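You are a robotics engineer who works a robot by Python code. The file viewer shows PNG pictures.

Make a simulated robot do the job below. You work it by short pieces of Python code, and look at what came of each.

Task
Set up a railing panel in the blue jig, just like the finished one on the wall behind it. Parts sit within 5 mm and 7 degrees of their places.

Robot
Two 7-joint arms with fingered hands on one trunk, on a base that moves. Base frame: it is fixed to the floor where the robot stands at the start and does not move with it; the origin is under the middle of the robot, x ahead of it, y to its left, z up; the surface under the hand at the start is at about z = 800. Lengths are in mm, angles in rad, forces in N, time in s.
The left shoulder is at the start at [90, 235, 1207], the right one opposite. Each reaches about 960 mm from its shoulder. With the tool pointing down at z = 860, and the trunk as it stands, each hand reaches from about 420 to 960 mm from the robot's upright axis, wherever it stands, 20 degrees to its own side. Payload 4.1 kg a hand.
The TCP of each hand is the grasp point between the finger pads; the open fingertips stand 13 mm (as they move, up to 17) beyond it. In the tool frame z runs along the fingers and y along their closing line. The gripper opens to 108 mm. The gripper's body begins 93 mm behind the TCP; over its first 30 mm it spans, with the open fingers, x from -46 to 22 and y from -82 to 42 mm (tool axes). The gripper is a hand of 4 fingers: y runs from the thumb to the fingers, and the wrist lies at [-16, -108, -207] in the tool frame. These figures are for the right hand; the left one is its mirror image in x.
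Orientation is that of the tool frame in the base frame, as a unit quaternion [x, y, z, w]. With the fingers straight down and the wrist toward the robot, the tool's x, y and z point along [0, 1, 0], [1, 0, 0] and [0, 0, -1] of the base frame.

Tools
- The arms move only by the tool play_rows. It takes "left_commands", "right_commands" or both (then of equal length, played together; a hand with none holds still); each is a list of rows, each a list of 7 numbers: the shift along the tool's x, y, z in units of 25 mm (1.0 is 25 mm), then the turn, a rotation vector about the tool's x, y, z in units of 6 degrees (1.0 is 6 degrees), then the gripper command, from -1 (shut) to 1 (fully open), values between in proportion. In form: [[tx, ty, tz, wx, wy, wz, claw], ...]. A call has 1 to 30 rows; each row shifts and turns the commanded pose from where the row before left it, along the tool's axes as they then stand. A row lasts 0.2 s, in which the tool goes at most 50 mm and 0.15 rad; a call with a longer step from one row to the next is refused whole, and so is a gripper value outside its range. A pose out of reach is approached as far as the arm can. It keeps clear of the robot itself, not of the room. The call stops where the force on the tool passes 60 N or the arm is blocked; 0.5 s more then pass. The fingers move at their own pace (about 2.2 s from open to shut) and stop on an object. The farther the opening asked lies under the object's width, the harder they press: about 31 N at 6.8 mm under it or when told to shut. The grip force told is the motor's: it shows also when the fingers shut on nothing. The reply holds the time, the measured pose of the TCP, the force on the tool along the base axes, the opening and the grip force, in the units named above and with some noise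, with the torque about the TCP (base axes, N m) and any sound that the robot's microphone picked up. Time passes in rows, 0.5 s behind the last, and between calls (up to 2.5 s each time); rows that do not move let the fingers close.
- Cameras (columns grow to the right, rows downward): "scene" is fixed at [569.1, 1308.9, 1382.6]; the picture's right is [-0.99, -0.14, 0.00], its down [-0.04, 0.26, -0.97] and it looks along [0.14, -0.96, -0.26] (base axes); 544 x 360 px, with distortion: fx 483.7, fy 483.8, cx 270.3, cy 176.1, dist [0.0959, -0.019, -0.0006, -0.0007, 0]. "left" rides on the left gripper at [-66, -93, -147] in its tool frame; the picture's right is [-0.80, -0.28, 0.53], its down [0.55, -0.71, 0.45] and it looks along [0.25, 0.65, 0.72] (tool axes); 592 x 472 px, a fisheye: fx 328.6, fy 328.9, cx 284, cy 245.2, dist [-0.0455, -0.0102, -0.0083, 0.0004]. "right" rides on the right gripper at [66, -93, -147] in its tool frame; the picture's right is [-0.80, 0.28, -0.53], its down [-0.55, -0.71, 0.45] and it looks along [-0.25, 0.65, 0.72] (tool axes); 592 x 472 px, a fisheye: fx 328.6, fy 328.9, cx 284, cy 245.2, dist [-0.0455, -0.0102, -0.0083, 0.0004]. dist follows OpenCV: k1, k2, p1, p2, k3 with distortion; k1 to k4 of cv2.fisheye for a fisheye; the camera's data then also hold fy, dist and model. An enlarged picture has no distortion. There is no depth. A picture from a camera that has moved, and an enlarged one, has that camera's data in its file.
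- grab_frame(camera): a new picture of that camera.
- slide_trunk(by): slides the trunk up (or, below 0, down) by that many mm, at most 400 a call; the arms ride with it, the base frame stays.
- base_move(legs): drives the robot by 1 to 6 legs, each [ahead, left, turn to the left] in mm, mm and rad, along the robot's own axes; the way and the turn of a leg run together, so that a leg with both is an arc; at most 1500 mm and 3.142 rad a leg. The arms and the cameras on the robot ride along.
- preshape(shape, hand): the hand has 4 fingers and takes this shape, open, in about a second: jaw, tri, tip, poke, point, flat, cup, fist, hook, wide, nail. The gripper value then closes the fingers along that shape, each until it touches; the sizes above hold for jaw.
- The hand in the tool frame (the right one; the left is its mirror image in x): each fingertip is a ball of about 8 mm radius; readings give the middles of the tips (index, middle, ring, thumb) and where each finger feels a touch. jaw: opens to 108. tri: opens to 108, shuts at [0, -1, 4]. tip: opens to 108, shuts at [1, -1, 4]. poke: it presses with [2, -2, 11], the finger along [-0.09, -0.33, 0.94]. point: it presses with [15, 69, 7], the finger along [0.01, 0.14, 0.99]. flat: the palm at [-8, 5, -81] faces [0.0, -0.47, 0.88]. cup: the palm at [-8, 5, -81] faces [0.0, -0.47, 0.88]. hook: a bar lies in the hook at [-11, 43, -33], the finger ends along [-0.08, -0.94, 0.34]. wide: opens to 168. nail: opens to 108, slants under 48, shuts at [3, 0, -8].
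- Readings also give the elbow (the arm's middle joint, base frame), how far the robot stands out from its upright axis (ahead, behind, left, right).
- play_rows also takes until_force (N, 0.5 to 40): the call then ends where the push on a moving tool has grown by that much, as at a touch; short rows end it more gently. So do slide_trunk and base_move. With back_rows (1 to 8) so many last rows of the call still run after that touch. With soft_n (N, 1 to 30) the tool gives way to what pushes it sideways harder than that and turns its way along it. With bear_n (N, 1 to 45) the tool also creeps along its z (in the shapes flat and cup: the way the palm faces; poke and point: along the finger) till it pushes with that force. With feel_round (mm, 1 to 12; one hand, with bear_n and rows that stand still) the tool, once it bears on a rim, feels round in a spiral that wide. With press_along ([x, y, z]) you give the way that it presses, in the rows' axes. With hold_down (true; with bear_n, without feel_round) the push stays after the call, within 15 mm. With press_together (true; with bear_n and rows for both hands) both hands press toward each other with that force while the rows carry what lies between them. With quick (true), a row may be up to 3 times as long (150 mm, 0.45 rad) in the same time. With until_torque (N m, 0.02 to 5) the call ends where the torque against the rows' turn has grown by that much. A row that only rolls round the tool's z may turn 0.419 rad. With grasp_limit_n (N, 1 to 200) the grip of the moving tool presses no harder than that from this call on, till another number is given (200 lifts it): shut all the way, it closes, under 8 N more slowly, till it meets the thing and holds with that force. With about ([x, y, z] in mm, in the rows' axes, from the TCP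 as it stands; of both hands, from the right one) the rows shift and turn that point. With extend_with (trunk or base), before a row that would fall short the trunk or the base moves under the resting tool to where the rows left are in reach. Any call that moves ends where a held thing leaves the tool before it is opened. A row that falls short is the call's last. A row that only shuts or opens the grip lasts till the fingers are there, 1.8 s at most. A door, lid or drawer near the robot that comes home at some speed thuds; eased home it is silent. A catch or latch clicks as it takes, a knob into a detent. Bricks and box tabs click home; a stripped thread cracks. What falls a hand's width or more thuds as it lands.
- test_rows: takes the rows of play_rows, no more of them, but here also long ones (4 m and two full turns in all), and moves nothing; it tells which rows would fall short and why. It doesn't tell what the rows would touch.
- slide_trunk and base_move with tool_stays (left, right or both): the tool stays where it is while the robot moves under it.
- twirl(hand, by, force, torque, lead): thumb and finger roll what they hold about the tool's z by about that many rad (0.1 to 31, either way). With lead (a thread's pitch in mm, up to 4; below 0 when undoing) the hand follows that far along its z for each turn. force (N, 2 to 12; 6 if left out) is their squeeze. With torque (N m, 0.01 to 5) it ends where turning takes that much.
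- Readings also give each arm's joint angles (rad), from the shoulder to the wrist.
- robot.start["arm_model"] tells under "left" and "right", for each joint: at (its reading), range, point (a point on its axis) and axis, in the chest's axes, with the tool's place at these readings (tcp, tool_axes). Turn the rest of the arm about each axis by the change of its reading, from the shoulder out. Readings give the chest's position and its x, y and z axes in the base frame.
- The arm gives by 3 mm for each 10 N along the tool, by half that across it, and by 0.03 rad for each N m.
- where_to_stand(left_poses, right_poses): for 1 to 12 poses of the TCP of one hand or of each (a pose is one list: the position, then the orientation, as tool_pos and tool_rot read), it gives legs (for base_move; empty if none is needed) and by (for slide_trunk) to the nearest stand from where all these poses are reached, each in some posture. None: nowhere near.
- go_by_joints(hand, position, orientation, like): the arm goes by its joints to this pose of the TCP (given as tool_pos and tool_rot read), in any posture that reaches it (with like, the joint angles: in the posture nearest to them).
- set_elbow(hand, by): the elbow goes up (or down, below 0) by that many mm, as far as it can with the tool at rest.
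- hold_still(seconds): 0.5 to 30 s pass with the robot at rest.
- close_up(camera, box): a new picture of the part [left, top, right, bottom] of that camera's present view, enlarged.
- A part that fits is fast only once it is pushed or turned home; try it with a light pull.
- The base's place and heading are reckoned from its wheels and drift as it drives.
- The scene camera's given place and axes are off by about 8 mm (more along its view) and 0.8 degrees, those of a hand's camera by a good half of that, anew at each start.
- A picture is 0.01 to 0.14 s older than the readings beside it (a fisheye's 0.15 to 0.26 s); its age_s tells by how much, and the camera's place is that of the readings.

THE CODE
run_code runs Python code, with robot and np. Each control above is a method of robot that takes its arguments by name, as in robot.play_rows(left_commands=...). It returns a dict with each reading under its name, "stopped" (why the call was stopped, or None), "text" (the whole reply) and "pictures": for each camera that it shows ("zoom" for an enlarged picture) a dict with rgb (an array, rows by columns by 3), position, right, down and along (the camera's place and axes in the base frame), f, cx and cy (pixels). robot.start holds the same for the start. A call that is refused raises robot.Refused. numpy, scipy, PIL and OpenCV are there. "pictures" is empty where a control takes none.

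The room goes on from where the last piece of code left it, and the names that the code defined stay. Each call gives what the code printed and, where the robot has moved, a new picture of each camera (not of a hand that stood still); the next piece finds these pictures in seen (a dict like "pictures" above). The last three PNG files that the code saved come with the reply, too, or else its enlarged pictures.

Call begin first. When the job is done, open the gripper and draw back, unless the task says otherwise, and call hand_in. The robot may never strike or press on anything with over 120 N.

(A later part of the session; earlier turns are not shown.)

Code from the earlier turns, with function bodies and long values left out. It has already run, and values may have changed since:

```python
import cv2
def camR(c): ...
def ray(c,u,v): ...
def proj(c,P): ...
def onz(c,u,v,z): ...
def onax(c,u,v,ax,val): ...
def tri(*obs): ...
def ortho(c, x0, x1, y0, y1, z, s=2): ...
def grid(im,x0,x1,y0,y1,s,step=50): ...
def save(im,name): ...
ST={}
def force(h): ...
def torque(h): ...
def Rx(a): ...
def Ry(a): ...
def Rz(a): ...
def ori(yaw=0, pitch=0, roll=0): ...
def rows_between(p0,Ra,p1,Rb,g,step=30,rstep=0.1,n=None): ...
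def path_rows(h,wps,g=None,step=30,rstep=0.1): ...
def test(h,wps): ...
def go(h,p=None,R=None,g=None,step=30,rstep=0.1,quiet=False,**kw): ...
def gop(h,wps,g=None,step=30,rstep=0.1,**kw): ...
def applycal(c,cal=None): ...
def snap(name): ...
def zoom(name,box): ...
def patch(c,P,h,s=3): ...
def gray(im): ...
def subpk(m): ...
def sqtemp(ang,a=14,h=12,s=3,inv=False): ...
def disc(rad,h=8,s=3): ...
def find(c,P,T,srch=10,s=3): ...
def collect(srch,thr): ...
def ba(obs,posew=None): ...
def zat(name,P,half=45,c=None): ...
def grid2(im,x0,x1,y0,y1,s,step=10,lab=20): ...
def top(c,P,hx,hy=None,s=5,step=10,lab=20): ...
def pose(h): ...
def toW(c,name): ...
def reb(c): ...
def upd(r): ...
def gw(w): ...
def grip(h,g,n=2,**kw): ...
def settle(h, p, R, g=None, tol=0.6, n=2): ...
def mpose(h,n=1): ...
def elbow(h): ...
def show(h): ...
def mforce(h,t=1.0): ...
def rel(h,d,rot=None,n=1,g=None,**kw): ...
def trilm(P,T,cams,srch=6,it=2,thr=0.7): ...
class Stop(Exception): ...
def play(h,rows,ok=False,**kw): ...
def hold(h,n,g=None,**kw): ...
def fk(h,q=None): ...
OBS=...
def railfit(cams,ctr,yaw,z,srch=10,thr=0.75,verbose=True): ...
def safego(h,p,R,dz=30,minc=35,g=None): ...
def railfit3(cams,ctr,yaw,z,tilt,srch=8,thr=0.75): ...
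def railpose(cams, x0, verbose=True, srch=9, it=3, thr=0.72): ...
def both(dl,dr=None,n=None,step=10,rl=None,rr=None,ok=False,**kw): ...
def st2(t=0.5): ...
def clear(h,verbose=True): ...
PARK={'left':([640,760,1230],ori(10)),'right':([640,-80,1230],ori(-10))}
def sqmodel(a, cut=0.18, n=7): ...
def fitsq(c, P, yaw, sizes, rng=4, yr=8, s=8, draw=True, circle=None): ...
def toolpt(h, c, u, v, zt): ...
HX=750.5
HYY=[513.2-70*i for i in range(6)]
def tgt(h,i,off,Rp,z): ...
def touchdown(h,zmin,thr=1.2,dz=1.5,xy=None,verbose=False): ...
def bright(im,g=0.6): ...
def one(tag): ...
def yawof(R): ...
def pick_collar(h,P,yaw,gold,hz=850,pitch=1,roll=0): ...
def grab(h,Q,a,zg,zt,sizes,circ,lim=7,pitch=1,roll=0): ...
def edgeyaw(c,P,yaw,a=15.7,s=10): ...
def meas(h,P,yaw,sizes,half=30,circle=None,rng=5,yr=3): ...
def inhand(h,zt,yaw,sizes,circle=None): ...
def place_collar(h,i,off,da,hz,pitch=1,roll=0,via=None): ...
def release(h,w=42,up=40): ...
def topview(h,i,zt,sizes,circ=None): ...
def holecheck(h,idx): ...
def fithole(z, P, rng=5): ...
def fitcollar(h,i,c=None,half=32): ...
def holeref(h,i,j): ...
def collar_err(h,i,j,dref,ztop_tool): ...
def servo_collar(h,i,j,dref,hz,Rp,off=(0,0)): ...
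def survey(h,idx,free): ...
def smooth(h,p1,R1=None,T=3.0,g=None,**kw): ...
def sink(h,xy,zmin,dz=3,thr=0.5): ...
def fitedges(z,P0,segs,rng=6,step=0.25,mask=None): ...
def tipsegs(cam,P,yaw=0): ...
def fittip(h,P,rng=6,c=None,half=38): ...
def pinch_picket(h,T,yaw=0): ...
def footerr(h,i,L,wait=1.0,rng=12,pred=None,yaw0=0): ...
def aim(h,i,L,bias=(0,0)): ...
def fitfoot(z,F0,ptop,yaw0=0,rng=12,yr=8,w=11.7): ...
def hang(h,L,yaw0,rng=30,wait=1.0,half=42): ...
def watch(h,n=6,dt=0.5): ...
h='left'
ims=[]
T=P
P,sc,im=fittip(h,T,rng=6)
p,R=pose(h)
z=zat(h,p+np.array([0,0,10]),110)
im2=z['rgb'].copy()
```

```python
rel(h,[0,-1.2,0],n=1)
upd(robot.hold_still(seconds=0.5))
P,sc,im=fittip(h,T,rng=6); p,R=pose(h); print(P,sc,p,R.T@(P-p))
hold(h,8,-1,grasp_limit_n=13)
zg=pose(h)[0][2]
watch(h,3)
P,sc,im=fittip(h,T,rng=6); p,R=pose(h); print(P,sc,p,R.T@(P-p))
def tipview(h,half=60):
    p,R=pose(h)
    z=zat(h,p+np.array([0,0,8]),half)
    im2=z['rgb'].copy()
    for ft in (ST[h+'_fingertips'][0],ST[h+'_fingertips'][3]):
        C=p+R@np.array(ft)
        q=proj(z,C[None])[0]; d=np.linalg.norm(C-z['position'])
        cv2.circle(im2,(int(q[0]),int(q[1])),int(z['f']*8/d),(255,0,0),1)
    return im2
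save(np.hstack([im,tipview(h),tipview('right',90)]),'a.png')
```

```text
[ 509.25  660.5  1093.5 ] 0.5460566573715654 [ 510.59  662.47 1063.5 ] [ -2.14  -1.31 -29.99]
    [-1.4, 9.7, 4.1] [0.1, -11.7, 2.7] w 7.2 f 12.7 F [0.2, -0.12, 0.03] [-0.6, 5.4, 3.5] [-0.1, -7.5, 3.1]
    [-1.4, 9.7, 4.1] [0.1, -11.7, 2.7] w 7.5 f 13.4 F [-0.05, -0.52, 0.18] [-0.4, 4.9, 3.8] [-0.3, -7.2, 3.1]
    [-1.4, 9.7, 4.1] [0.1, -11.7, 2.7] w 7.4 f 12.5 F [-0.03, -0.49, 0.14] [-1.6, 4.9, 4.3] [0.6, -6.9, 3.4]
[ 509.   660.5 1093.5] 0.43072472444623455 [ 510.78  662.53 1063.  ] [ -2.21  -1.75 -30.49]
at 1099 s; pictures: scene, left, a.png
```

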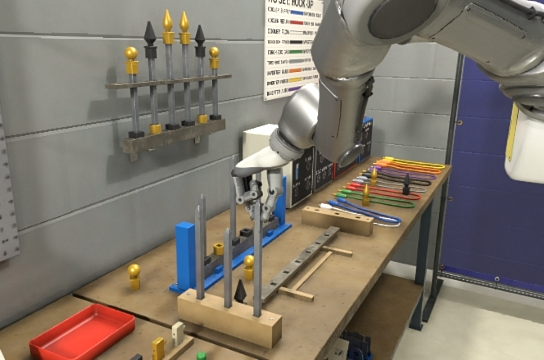

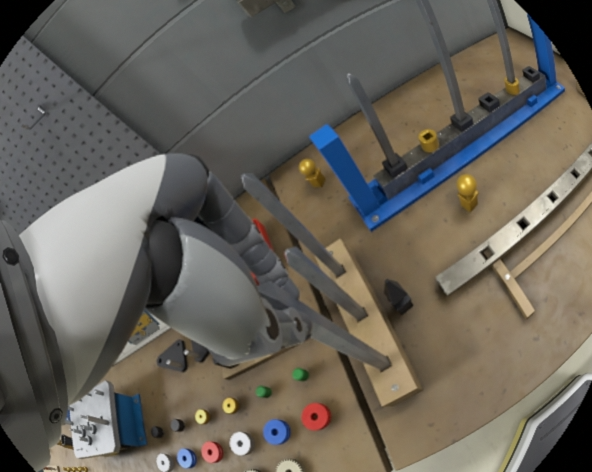

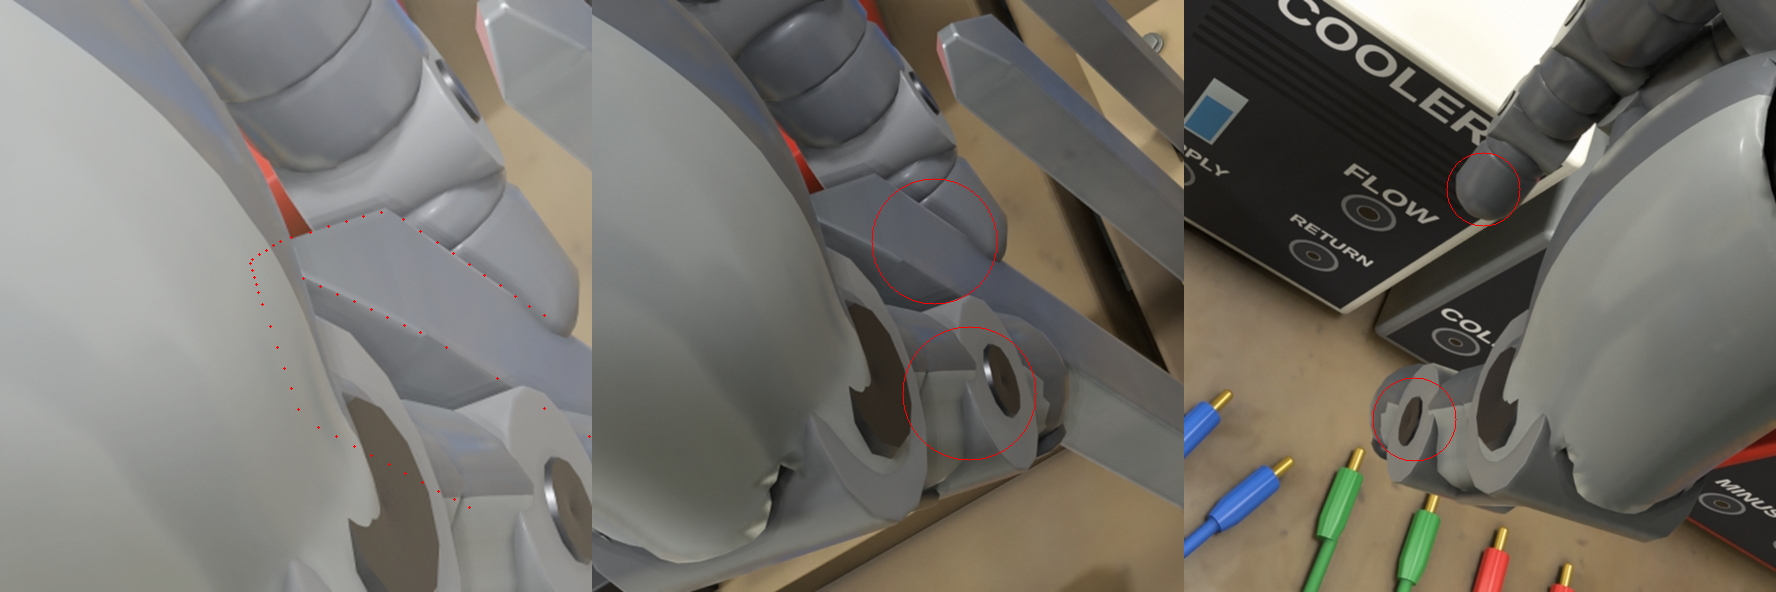

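```python
LP=zg-805.5; print(LP)
rel(h,[0,0,15],n=4)
watch(h,2)
p,R=pose(h)
smooth(h,np.array([p[0],p[1],1166]),None,T=4.0)
watch(h,2)
for k in range(3): out=hang(h,LP,0,rng=20,wait=0.6)
del OBS['L3']
save(out[2],'a.png')
```

```text
257.5999999999999
    [-1.4, 9.7, 4.1] [0.1, -11.7, 2.7] w 7.2 f 12.7 F [0.04, -0.21, -2.85] [-1.1, 5.4, 3.6] [0.1, -6.9, 3.3]
    [-1.4, 9.7, 4.1] [0.1, -11.7, 2.7] w 6.6 f 13.0 F [-0.29, 0.08, -3.05] [-1.5, 5.5, 3.8] [0.5, -7.5, 3.0]
    [-1.4, 9.7, 4.1] [0.1, -11.7, 2.7] w 6.9 f 13.0 F [0.51, 0.04, -3.04] [-1.0, 5.4, 4.3] [0.1, -7.3, 2.7]
    [-1.4, 9.7, 4.1] [0.1, -11.7, 2.7] w 7.0 f 13.4 F [-0.05, 0.07, -3.42] [-0.8, 6.4, 4.2] [-0.3, -6.2, 3.2]
  hang [-5.1 -3.5] yaw 0.8 hand -0.0 sc 0.73 [[-1.3, 6.1, 3.9], None, None, [-0.4, -6.0, 3.4]]
  hang [-5.1 -3.8] yaw 0.0 hand -0.0 sc 0.73 [[-1.4, 5.9, 4.1], None, None, [0.0, -5.4, 3.2]]
  hang [-4.9 -3.9] yaw 0.8 hand -0.0 sc 0.73 [[-1.2, 6.1, 3.6], None, None, [-0.4, -6.4, 3.0]]
at 1108 s; pictures: scene, left, a.png
```

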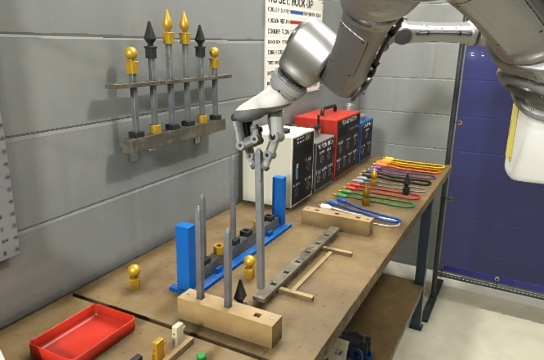

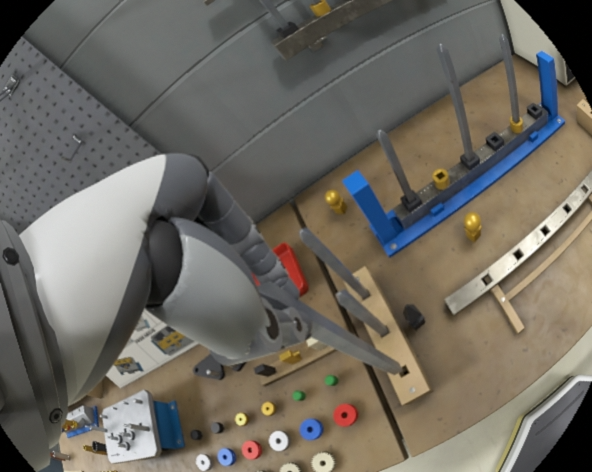

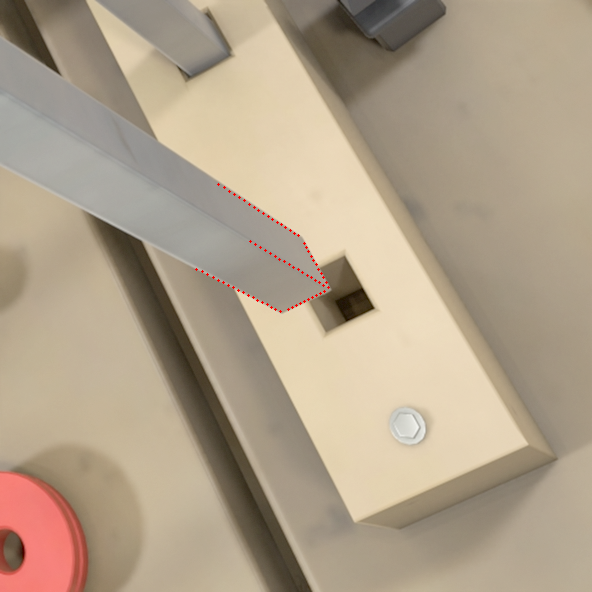

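```python
smooth(h,np.array([640,310,1166]),ori(0,1.0,0),T=6.0)
smooth(h,np.array([751,306,1137]),ori(0,1.0,0),T=4.0)
clear(h)
for k in range(3): m=footerr(h,3,LP,wait=1.0)
save(m['im'],'a.png')
```

```text
clear left [(110, 'palm', 'P2'), (154, 'palm', 'P4'), (176, 'wrist', 'P2')]
  foot err [-1.   3.3] pred [3.9 5.4] hang [-4.9 -2.1] yaw 0.0 sc 0.65 gap 23.2 collar [-0.9 -2.6] Fz -2.82
  foot err [ 0.6 -0.2] pred [3.9 5.3] hang [-3.3 -5.5] yaw -1.5 sc 0.65 gap 23.2 collar [-0.9 -2.4] Fz -3.2
  foot err [1.1 0.9] pred [3.7 5.4] hang [-2.6 -4.5] yaw -3.2 sc 0.64 gap 23.2 collar [-0.8 -2.6] Fz -2.92
at 1123 s; pictures: scene, left, a.png
```

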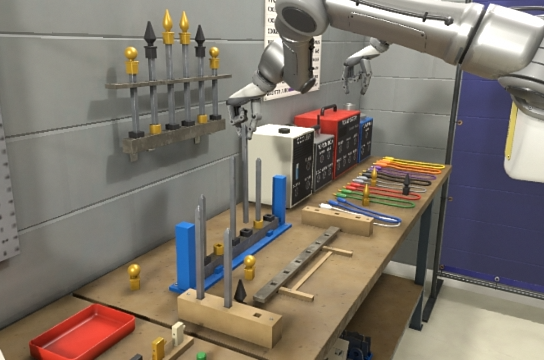

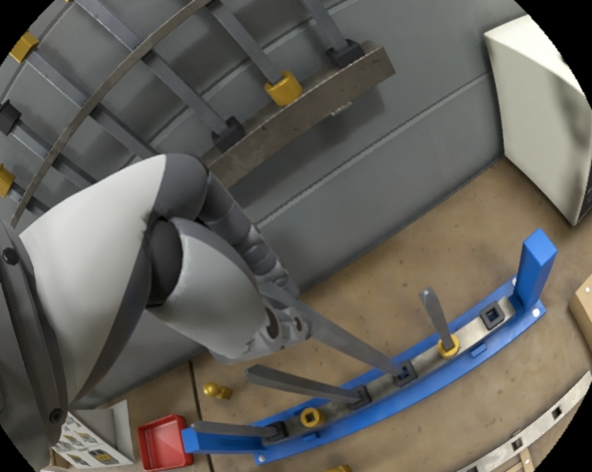

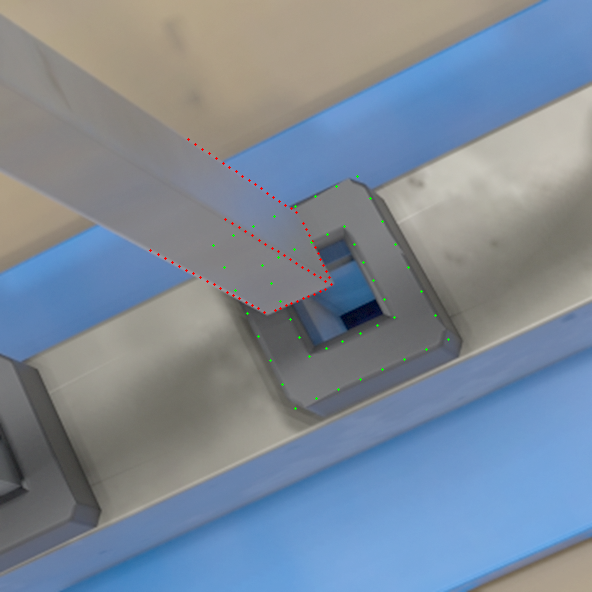

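```python
smooth(h,pose(h)[0]+np.array([-0.3,-1.2,-18]),None,T=2.6)
E=[]
for k in range(5):
    m=footerr(h,3,LP,wait=0.6 if k else 2.0); E.append(m['e'])
print(np.mean(E,0),np.std(E,0))
save(m['im'],'a.png')
```

```text
foot err [-1.7  0.6] pred [1.2 3.9] hang [-2.9 -3.3] yaw -1.5 sc 0.67 gap 4.3 collar [ 0.6 -1.6] Fz -2.87
  foot err [-1.6  0.3] pred [1.2 3.9] hang [-2.8 -3.6] yaw -1.8 sc 0.67 gap 4.3 collar [ 0.6 -1.6] Fz -2.8
  foot err [0.7 0. ] pred [1.3 3.9] hang [-0.6 -3.9] yaw -3.2 sc 0.64 gap 4.3 collar [ 0.6 -1.6] Fz -3.32
  foot err [-0.2 -0.4] pred [1.2 3.9] hang [-1.4 -4.3] yaw -1.0 sc 0.66 gap 4.3 collar [ 0.6 -1.6] Fz -2.89
  foot err [-0.  -0.5] pred [1.2 4.1] hang [-1.2 -4.6] yaw -2.2 sc 0.66 gap 4.3 collar [ 0.8 -1.8] Fz -3.16
[-0.54  0.  ] [0.93 0.42]
at 1131 s; pictures: scene, left, a.png
```

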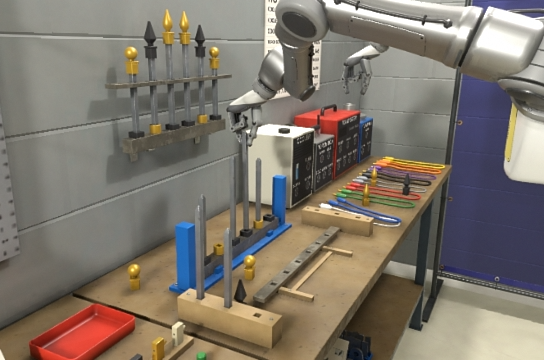

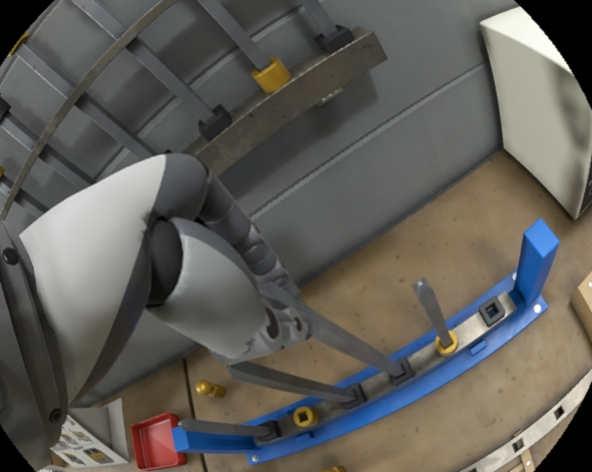

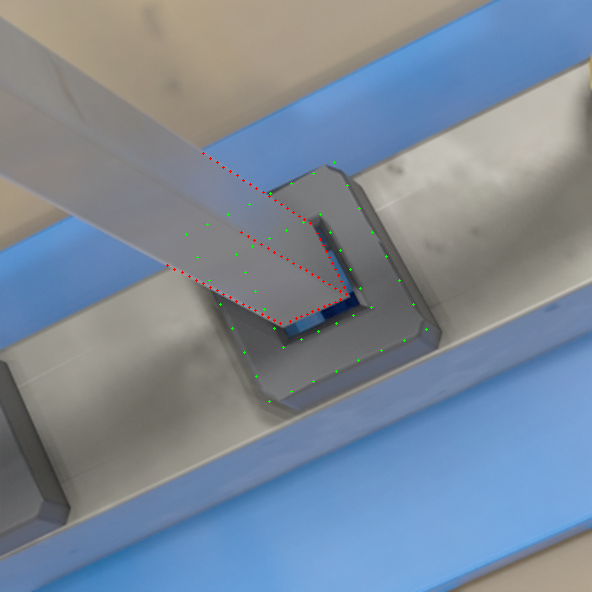

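```python
rel(h,[0.3,0,-7],n=4)
F=mforce(h,0.6); print(pose(h)[0],F,pose(h)[0][2]-LP)
z=zat(h,np.array([HX,HYY[3],858]),35)
save(bright(z['rgb']),'a.png')
```

```text
[ 752.9   305.33 1113.  ] [ 0.15 -0.38 -2.75] 855.4000000000001
at 1132 s; pictures: scene, left, a.png
```

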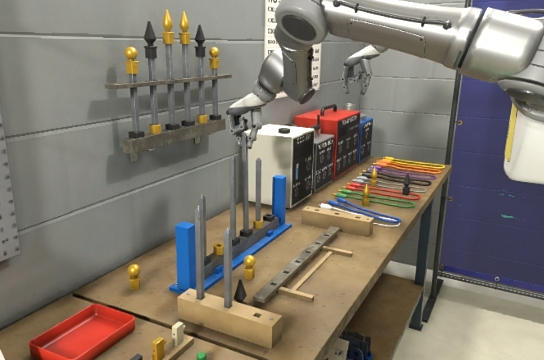

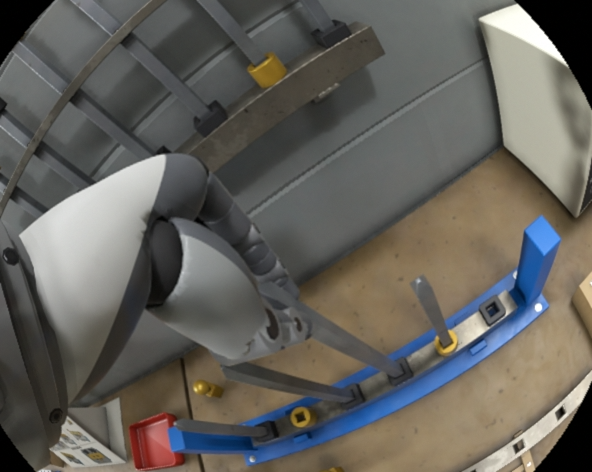

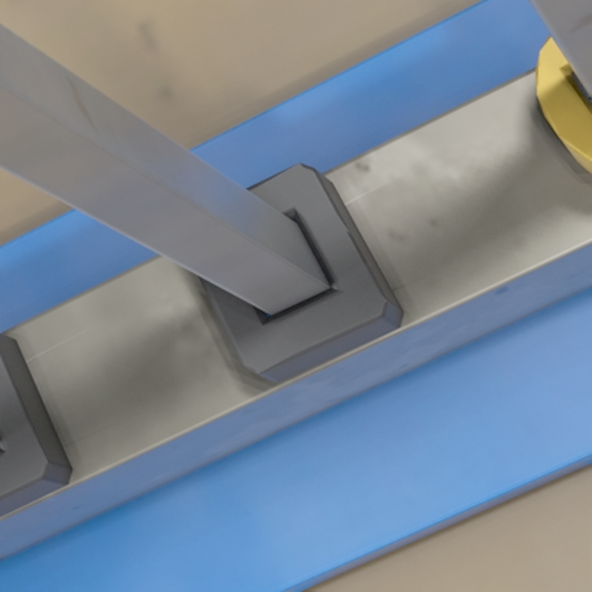

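```python
r=sink(h,(752.3,303.8),1063,3,0.5)
fz=pose(h)[0][2]-LP
print(r,pose(h)[0],fz)
def letgo(h,i,ztip):
    rel(h,[0,0,1],n=1)
    print(pose(h)[0],mforce(h,0.5))
    hold(h,6,gw(36),ok=True)
    print(ST[h+'_width'],ST[h+'_fingertips'],ST.get(h+'_touch'))
    rel(h,[0,0,70],n=7,ok=True)
    OBS['P%d'%i]=(750.5,HYY[i],ztip,8)
    show(h)
    P,sc,im=fittip(h,np.array([750.5,HYY[i],ztip]))
    print(P,sc); return im
if r and fz<812:
    save(letgo(h,3,1097.),'a.png')
```

```text
[ 754.4  304.2 1111.3] [ 0.  -0.1 -3.5]
   [ 751.1  305.1 1107. ] [-0.4 -0.  -3.1]
   [ 751.8  304.7 1104.2] [ 0.1  0.2 -2.9]
   [ 753.4  305.  1102.3] [ 0.1  0.3 -3.1]
   [ 753.   302.9 1098.8] [ 0.4  0.2 -3.1]
   [ 753.6  302.3 1096.7] [ 0.1 -0.2 -3.5]
   [ 752.3  304.3 1091.3] [ 0.1 -0.2 -3.2]
   [ 751.8  303.1 1088.7] [ 0.3  0.1 -3. ]
   [ 751.3  303.7 1087.7] [ 0.1  0.3 -3.2]
   [ 752.4  304.  1083.1] [-0.5  0.2 -3.5]
   [ 751.6  303.5 1080.5] [-0.3 -0.3 -3.3]
   [ 752.3  303.8 1077.8] [ 0.2 -0.  -2.7]
   [ 751.8  303.8 1073.6] [-0.3 -0.  -3.1]
   [ 751.7  304.  1071.9] [ 0.   0.  -3.2]
   [ 752.5  303.7 1067.2] [ 0.1  0.  -3. ]
   [ 753.2  304.4 1065.8] [-0.1 -0.2 -0.9]
   [ 751.7  304.5 1065.5] [-0.3  0.2  4.1]
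True [ 751.71  304.49 1065.5 ] 807.9000000000001
[ 751.71  304.49 1065.5 ] [-0.07 -0.53  3.71]
36.0 [[-0.2, 25.0, 3.3], [8.9, -4.5, -51.0], [27.6, -8.5, -60.1], [2.7, -26.1, 2.6]] None
left: p=[ 752.   304.3 1133.4] ypr=0.1,1.1,0.0 F=[ 0.7  0.8 -0.6] T=[-0.   -0.02 -0.03] w=36.0 gf=0.1 elb=[ 445.  587. 1454.] stop=None
[ 749.5   301.95 1097.  ] 0.6008643514149041
at 1160 s; pictures: scene, left, a.png
```

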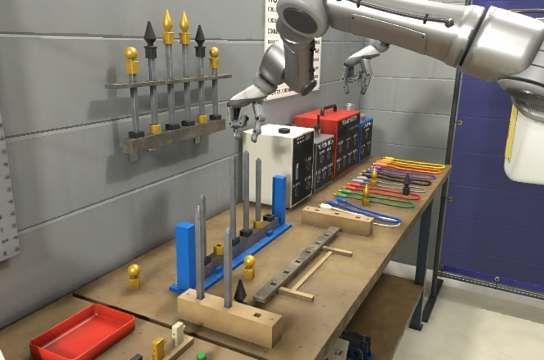

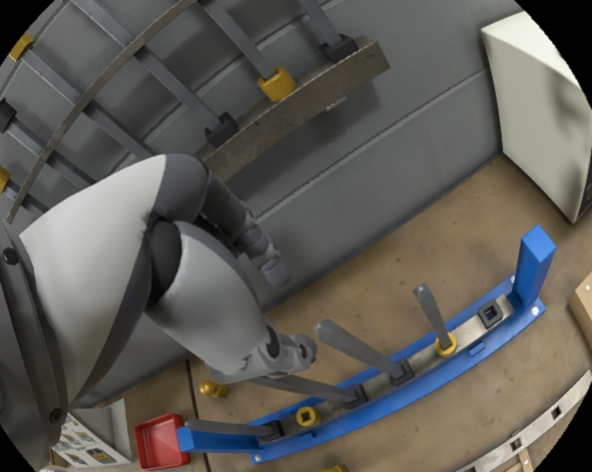

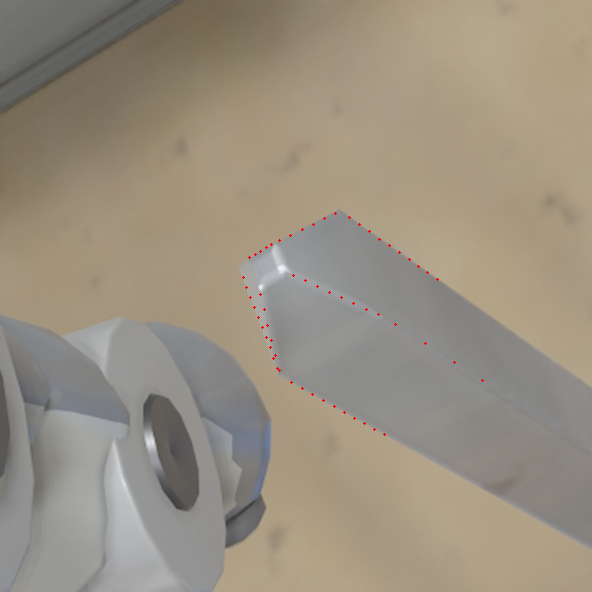

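```python
def around(h,T,want=(-2.0,-1.3)):
    T=np.array(T,float); R0=ori(0,0,0)
    go(h,np.array([T[0]+1,T[1]+1,T[2]+28]),R0,step=12,quiet=True)
    upd(robot.hold_still(seconds=0.6))
    P,sc,im=fittip(h,T,rng=7); print(P,sc,pose(h)[0])
    G=np.array([P[0]-want[1]-1,P[1]-want[0]-1,T[2]-30.5])
    go(h,G,R0,step=10,quiet=True)
    for k in range(4):
        upd(robot.hold_still(seconds=0.5))
        P,sc,im=fittip(h,P,rng=5); p,R=pose(h); t=R.T@(P-p); print(P,round(sc,2),p,t)
        e=t[:2]-np.array(want)
        if abs(e[0])<0.8 and abs(e[1])<1.5: break
        rel(h,[e[1],e[0],G[2]-p[2]],n=1)
    clear(h)
    return im
gop(h,[(np.array([720,310,1170]),ori(0,0,0)),(np.array([648,660,1150]),ori(0,0,0))])
hold(h,3,gw(40))
im=around(h,[648,662,1058.5])
save(np.hstack([im,tipview(h,90)]),'a.png')
```

```text
left: p=[ 650.7  658.9 1148. ] ypr=-0.0,0.2,-0.1 F=[ 0.1 -0.2 -0.3] T=[ 0.    0.   -0.03] w=36.0 gf=0.0 elb=[ 282.  867. 1487.] stop=None
[ 652.    661.25 1058.5 ] 0.7236394182450301 [ 646.59  664.29 1088.  ]
[ 649.   659.5 1058.5] 0.6 [ 653.26  662.19 1026.5 ] [ -2.61  -4.37 -31.99]
[ 649.75  658.25 1058.5 ] 0.71 [ 650.56  661.13 1029.9 ] [ -2.81  -0.91 -28.6 ]
[ 648.75  659.5  1058.5 ] 0.65 [ 649.28  660.25 1028.1 ] [ -0.72  -0.58 -30.4 ]
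[ 650.25  661.5  1058.5 ] 0.66 [ 650.35  660.84 1027.2 ] [  0.73  -0.2  -31.3 ]
   clear left [(31, 'palm', 'L1'), (75, 'palm', 'L2'), (104, 'wrist', 'L1')]
at 1173 s; pictures: scene, left, a.png
```

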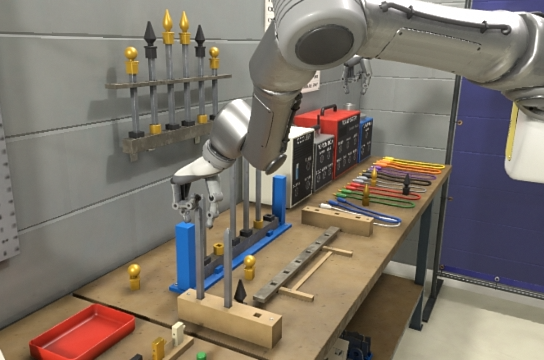

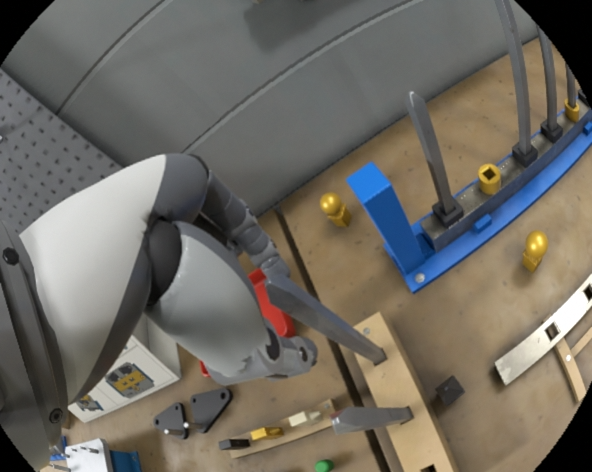

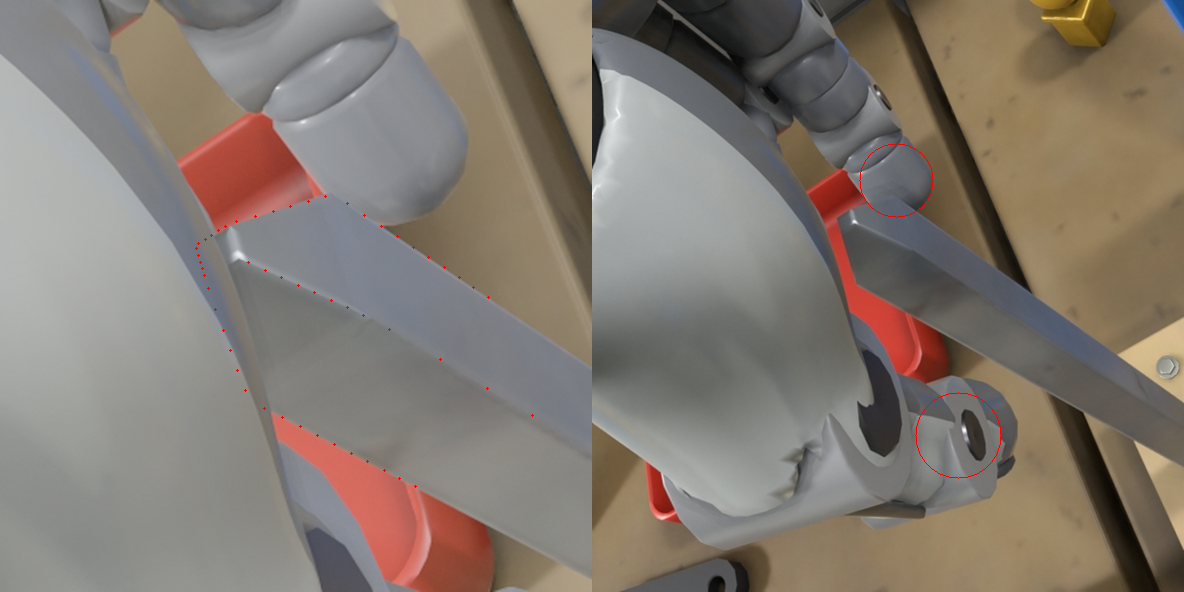

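```python
T=np.array([649.5,660.5,1058.5])
for k in range(3):
    upd(robot.hold_still(seconds=0.5))
    P,sc,im=fittip(h,T,rng=5); p,R=pose(h); t=R.T@(P-p); print(P,round(sc,2),p,t)
    if abs(t[0]+1.7)<1.0: break
    rel(h,[0,0.7*(t[0]+1.7),0],n=1)
hold(h,8,-1,grasp_limit_n=13)
zg=pose(h)[0][2]; LP=zg-805.5; print(LP)
watch(h,2)
rel(h,[0,0,15],n=4)
watch(h,2)
P,sc,im=fittip(h,T+np.array([0,0,pose(h)[0][2]-zg]),rng=6); p,R=pose(h); print(P,sc,p,R.T@(P-p))
save(im,'a.png')
```

```text
[ 650.5   663.75 1058.5 ] 0.66 [ 651.77  664.63 1027.7 ] [ -0.81  -1.37 -30.8 ]
222.0999999999999
    [-1.1, 8.5, 4.0] [-0.5, -13.0, 2.7] w 6.0 f 13.2 F [-0.14, 0.34, 0.13] [-1.3, 5.3, 4.0] [0.4, -7.1, 2.8]
    [-1.1, 8.5, 4.0] [-0.5, -13.0, 2.7] w 6.0 f 13.1 F [0.14, -0.17, -0.61] [-0.5, 4.8, 4.5] [0.7, -7.2, 3.3]
    [-2.0, 9.3, 4.8] [-0.5, -13.0, 2.7] w 6.0 f 12.5 F [0.33, 0.17, -2.36] [-1.2, 4.5, 5.2] [0.5, -6.8, 2.4]
    [-2.0, 9.3, 4.8] [-0.5, -13.0, 2.7] w 6.0 f 13.5 F [-0.32, 0.01, -2.94] [-0.6, 5.2, 5.4] [0.4, -6.5, 2.8]
[ 647.5   659.75 1073.5 ] 0.4688646365733653 [ 653.38  664.56 1042.6 ] [ -4.77  -5.93 -30.9 ]
at 1180 s; pictures: scene, left, a.png
```

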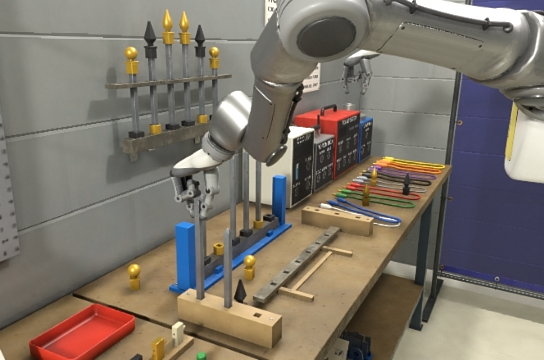

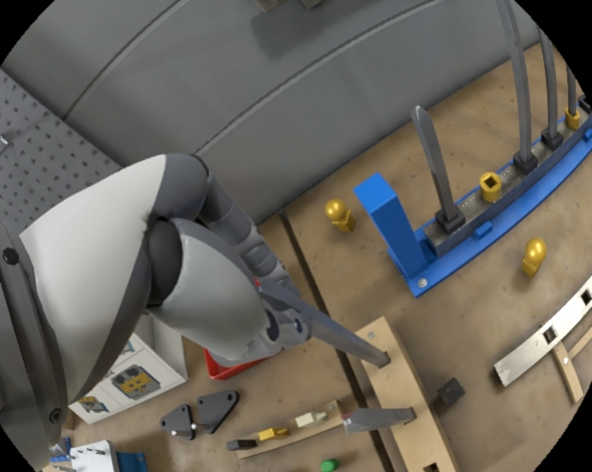

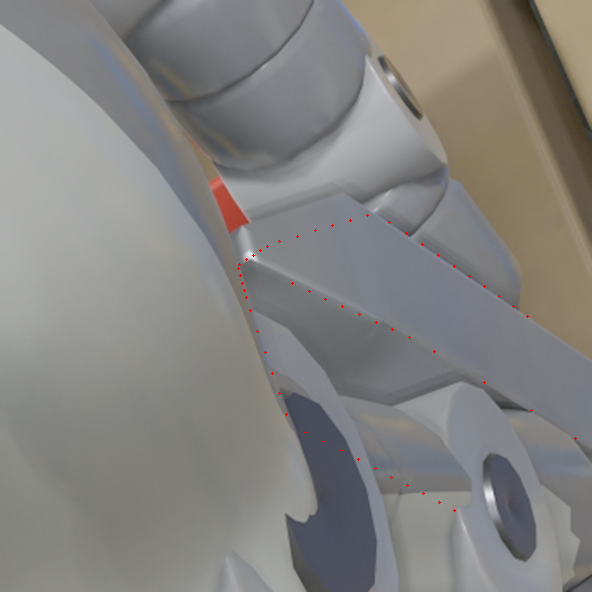

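```python
p,R=pose(h)
smooth(h,np.array([p[0]-1,p[1],1130]),None,T=4.0)
del OBS['L1']
watch(h,1)
for k in range(2): out=hang(h,LP,0,rng=20,wait=0.6)
smooth(h,np.array([660,455,1130]),ori(0,1.0,0),T=4.5)
smooth(h,np.array([751,446,1108]),ori(0,1.0,0),T=4.0)
clear(h)
for k in range(3): m=footerr(h,1,LP,wait=1.0)
save(m['im'],'a.png')
```

```text
[-2.0, 9.3, 4.8] [-0.5, -13.0, 2.7] w 6.0 f 13.0 F [-0.34, 0.05, -2.34] [-0.6, 5.4, 4.4] [-0.4, -7.8, 3.3]
  hang [-5.3 -1.2] yaw -1.5 hand -0.0 sc 0.7 [[-1.0, 5.5, 4.3], None, None, [-0.3, -7.0, 2.7]]
  hang [-5.6 -1.2] yaw 0.8 hand -0.0 sc 0.7 [[-1.2, 5.0, 3.7], None, None, [0.0, -5.8, 3.0]]
   clear left [(96, 'palm', 'P2'), (143, 'palm', 'P3'), (151, 'palm', 'P0')]
  foot err [-3.5 -1. ] pred [1.7 1.2] hang [-5.2 -2.2] yaw -1.5 sc 0.67 gap 21.5 collar [-0.6  0.9] Fz -2.85
  foot err [-2.4 -0.5] pred [1.8 1.2] hang [-4.2 -1.7] yaw -1.5 sc 0.67 gap 21.5 collar [-0.8  0.9] Fz -2.76
  foot err [-2.3 -1.1] pred [1.7 1.2] hang [-4.  -2.3] yaw -1.8 sc 0.67 gap 21.5 collar [-0.6  0.9] Fz -2.78
at 1198 s; pictures: scene, left, a.png
```

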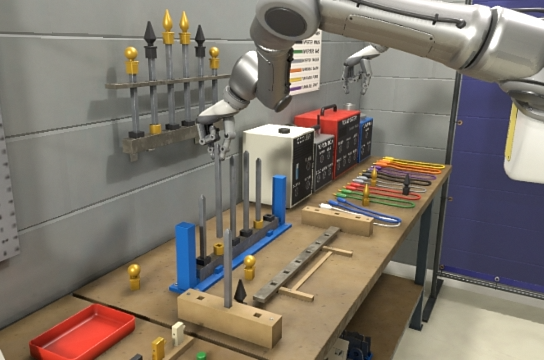

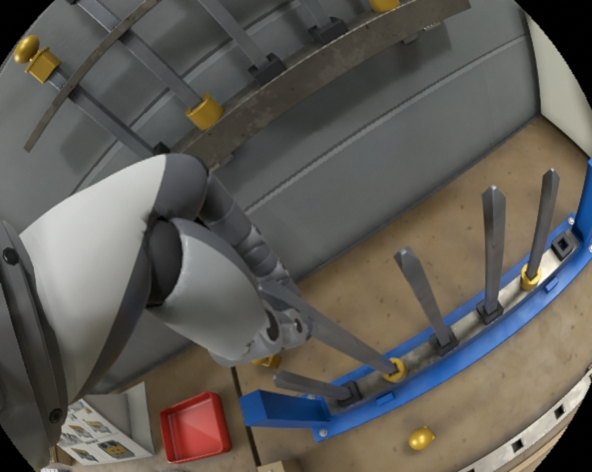

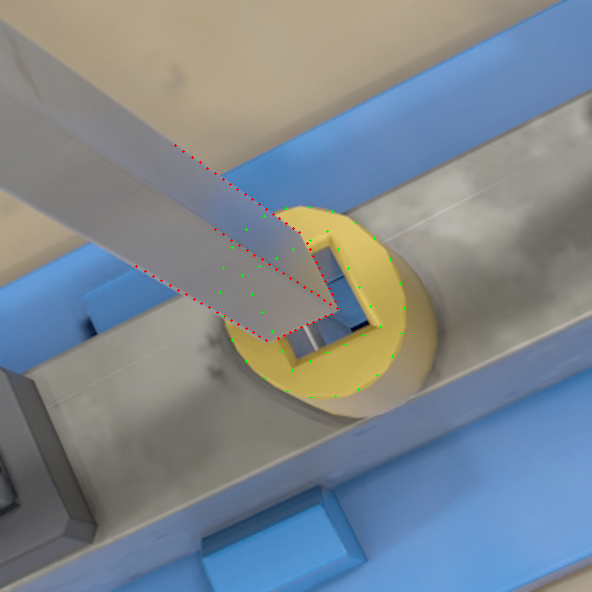

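```python
smooth(h,pose(h)[0]+np.array([2.6,0.6,-17]),None,T=2.6)
def sample(h,i,n=4,w0=1.5):
    E=[]
    for k in range(n):
        m=footerr(h,i,LP,wait=0.6 if k else w0); E.append(m['e'])
    print(np.mean(E,0),np.std(E,0)); return np.mean(E,0),m
e,m=sample(h,1)
save(m['im'],'a.png')
```

```text
foot err [0.7 0.5] pred [3.9 1.4] hang [-3.2 -0.9] yaw -1.8 sc 0.68 gap 4.4 collar [-0.4  0.3] Fz -2.72
  foot err [ 0.6 -0.2] pred [3.8 1.5] hang [-3.2 -1.7] yaw -2.2 sc 0.67 gap 4.4 collar [-0.3  0.2] Fz -2.47
  foot err [ 0.8 -0.5] pred [3.9 1.5] hang [-3.1 -2. ] yaw -1.8 sc 0.66 gap 4.4 collar [-0.4  0.2] Fz -2.43
  foot err [ 0.7 -0.6] pred [3.9 1.5] hang [-3.2 -2.1] yaw -1.8 sc 0.66 gap 4.4 collar [-0.4  0.2] Fz -2.65
[ 0.7  -0.18] [0.09 0.41]
at 1204 s; pictures: scene, left, a.png
```

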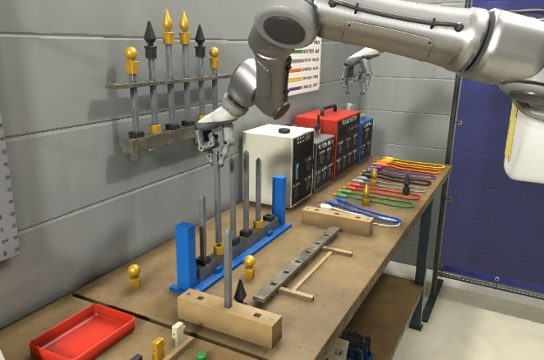

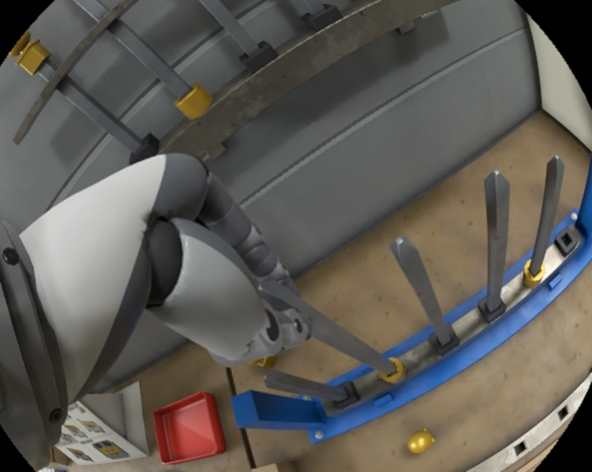

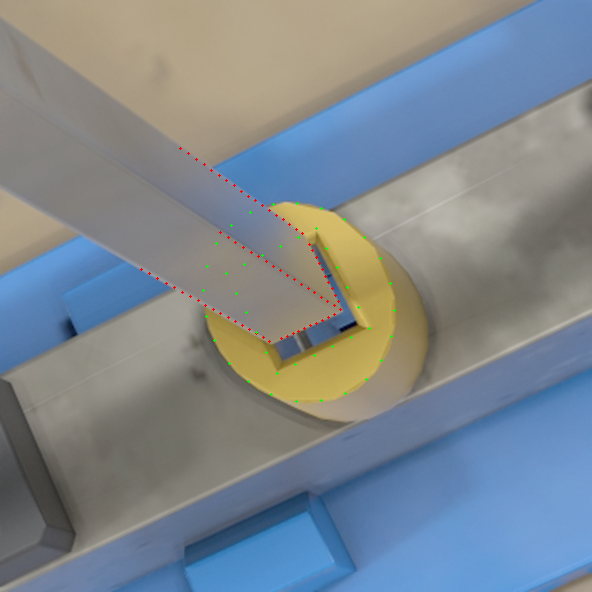

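```python
rel(h,[-0.6,0,-7],n=4)
F=mforce(h,0.6); print(pose(h)[0],F,pose(h)[0][2]-LP)
z=zat(h,np.array([HX,HYY[1],865]),35)
save(z['rgb'],'a.png')
if F[2]<-1.8:
    r=sink(h,(752.3,443.6),LP+805,3,0.5)
    fz=pose(h)[0][2]-LP
    print(r,pose(h)[0],fz)
    if r and fz<812:
        save(letgo(h,1,1062.),'b.png')
```

```text
[ 752.4   445.71 1086.  ] [-0.06 -0.25 -2.86] 863.9000000000001
   [ 751.7  444.  1082.5] [-0.3 -0.7 -3.3]
   [ 752.1  444.4 1079.3] [-0.6 -0.1 -2.3]
   [ 752.6  444.6 1076.3] [-0.2  0.1 -2.6]
   [ 752.6  445.2 1073.7] [-0.1  0.3 -2.7]
   [ 752.6  445.2 1071.3] [-0.1  0.1 -2.5]
   [ 752.1  443.2 1067.3] [ 0.1  0.1 -2.6]
   [ 752.9  442.9 1064.4] [-0.2 -0.1 -3.1]
   [ 752.7  444.1 1062. ] [ 0.2  0.1 -2.9]
   [ 753.   443.2 1058.6] [-0.1  0.2 -2.6]
   [ 752.2  443.6 1056.1] [-0.1 -0.  -2.6]
   [ 751.5  443.6 1054.2] [ 0.3 -0.1 -3.4]
   [ 753.3  443.9 1050.5] [-0.2  0.3 -2.8]
   [ 752.8  443.3 1047.9] [-0.  -0.1 -2.6]
   [ 751.7  445.  1045. ] [ 0.1  0.1 -2.3]
   [ 751.3  442.3 1041.6] [ 0.   0.1 -2.5]
   [ 752.2  442.8 1038.5] [ 0.2 -0.2 -2.6]
   [ 753.2  445.8 1035. ] [ 0.3 -0.  -2.2]
   [ 753.5  442.8 1032. ] [-0.3 -0.2 -2.8]
   [ 751.4  444.5 1030.9] [0.2 0.1 1.6]
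True [ 751.44  444.53 1030.9 ] 808.8000000000002
[ 750.83  444.74 1031.1 ] [ 0.07 -0.13 -1.22]
35.9 [[0.1, 26.3, 3.7], [9.5, -4.1, -51.5], [27.6, -7.2, -59.9], [2.0, -25.6, 3.6]] None
left: p=[ 751.1  441.1 1100. ] ypr=0.2,0.9,-0.3 F=[ 0.1  0.7 -0.2] T=[ 0.01 -0.02  0.01] w=35.9 gf=0.1 elb=[ 425.  698. 1439.] stop=None
[ 751.75  443.2  1062.  ] 0.5834445008336061
at 1231 s; pictures: scene, left, a.png, b.png
```

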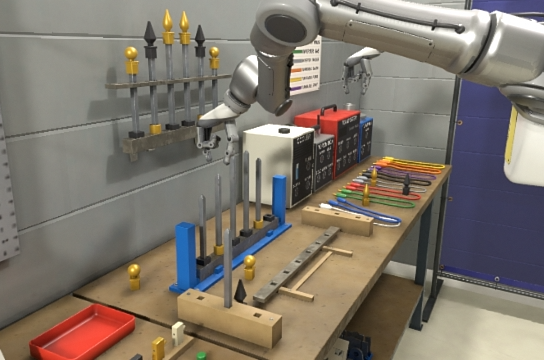

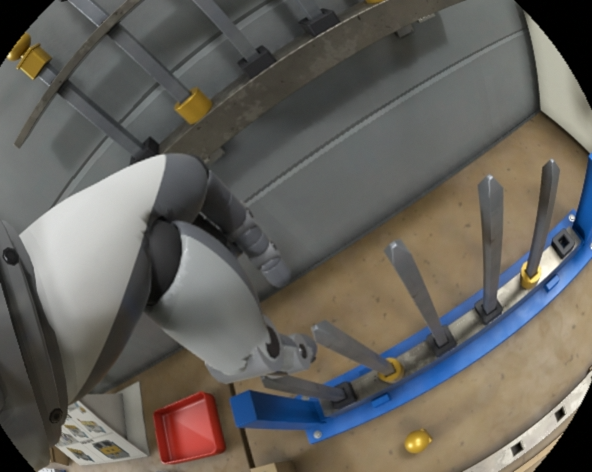

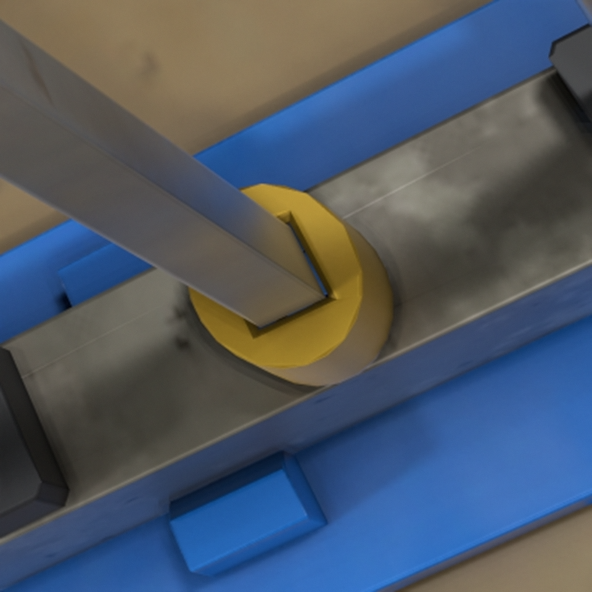

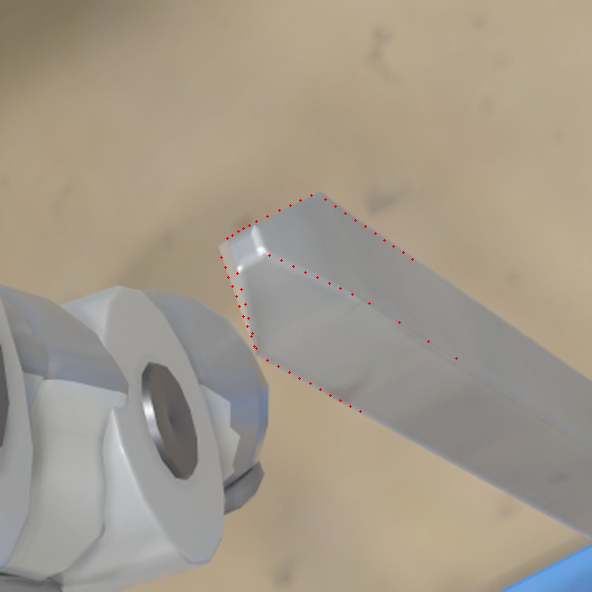

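```python
gop(h,[(np.array([730,460,1140]),ori(0,0,0)),(np.array([580,660,1110]),ori(0,0,0))])
hold(h,3,gw(40))
im=around(h,[579.5,662,1023.5],want=(-1.7,-1.3))
T=np.array([579.5,662,1023.5])
for k in range(3):
    upd(robot.hold_still(seconds=0.5))
    P,sc,im=fittip(h,T,rng=6); p,R=pose(h); t=R.T@(P-p); print(P,round(sc,2),p,t)
    if abs(t[0]+1.7)<1.0: break
    rel(h,[0,0.7*(t[0]+1.7),0],n=1)
save(np.hstack([im,tipview(h,90)]),'a.png')
```

```text
left: p=[ 579.3  661.1 1110. ] ypr=-0.0,0.3,0.1 F=[ 0.2 -0.   0.1] T=[-0.04  0.04  0.03] w=35.9 gf=0.0 elb=[ 249.  898. 1466.] stop=None
[ 581.25  662.25 1023.5 ] 0.6138513802999407 [ 583.14  662.65 1051.8 ]
[ 579.75  660.25 1023.5 ] 0.59 [580.49 662.03 992.1 ] [ -1.69  -0.76 -31.4 ]
   clear left [(31, 'palm', 'L2'), (104, 'wrist', 'L2'), (132, 'cam', 'L2')]
[ 579.75  660.25 1023.5 ] 0.59 [580.49 662.03 992.2 ] [ -1.7   -0.76 -31.3 ]
at 1240 s; pictures: scene, left, a.png
```

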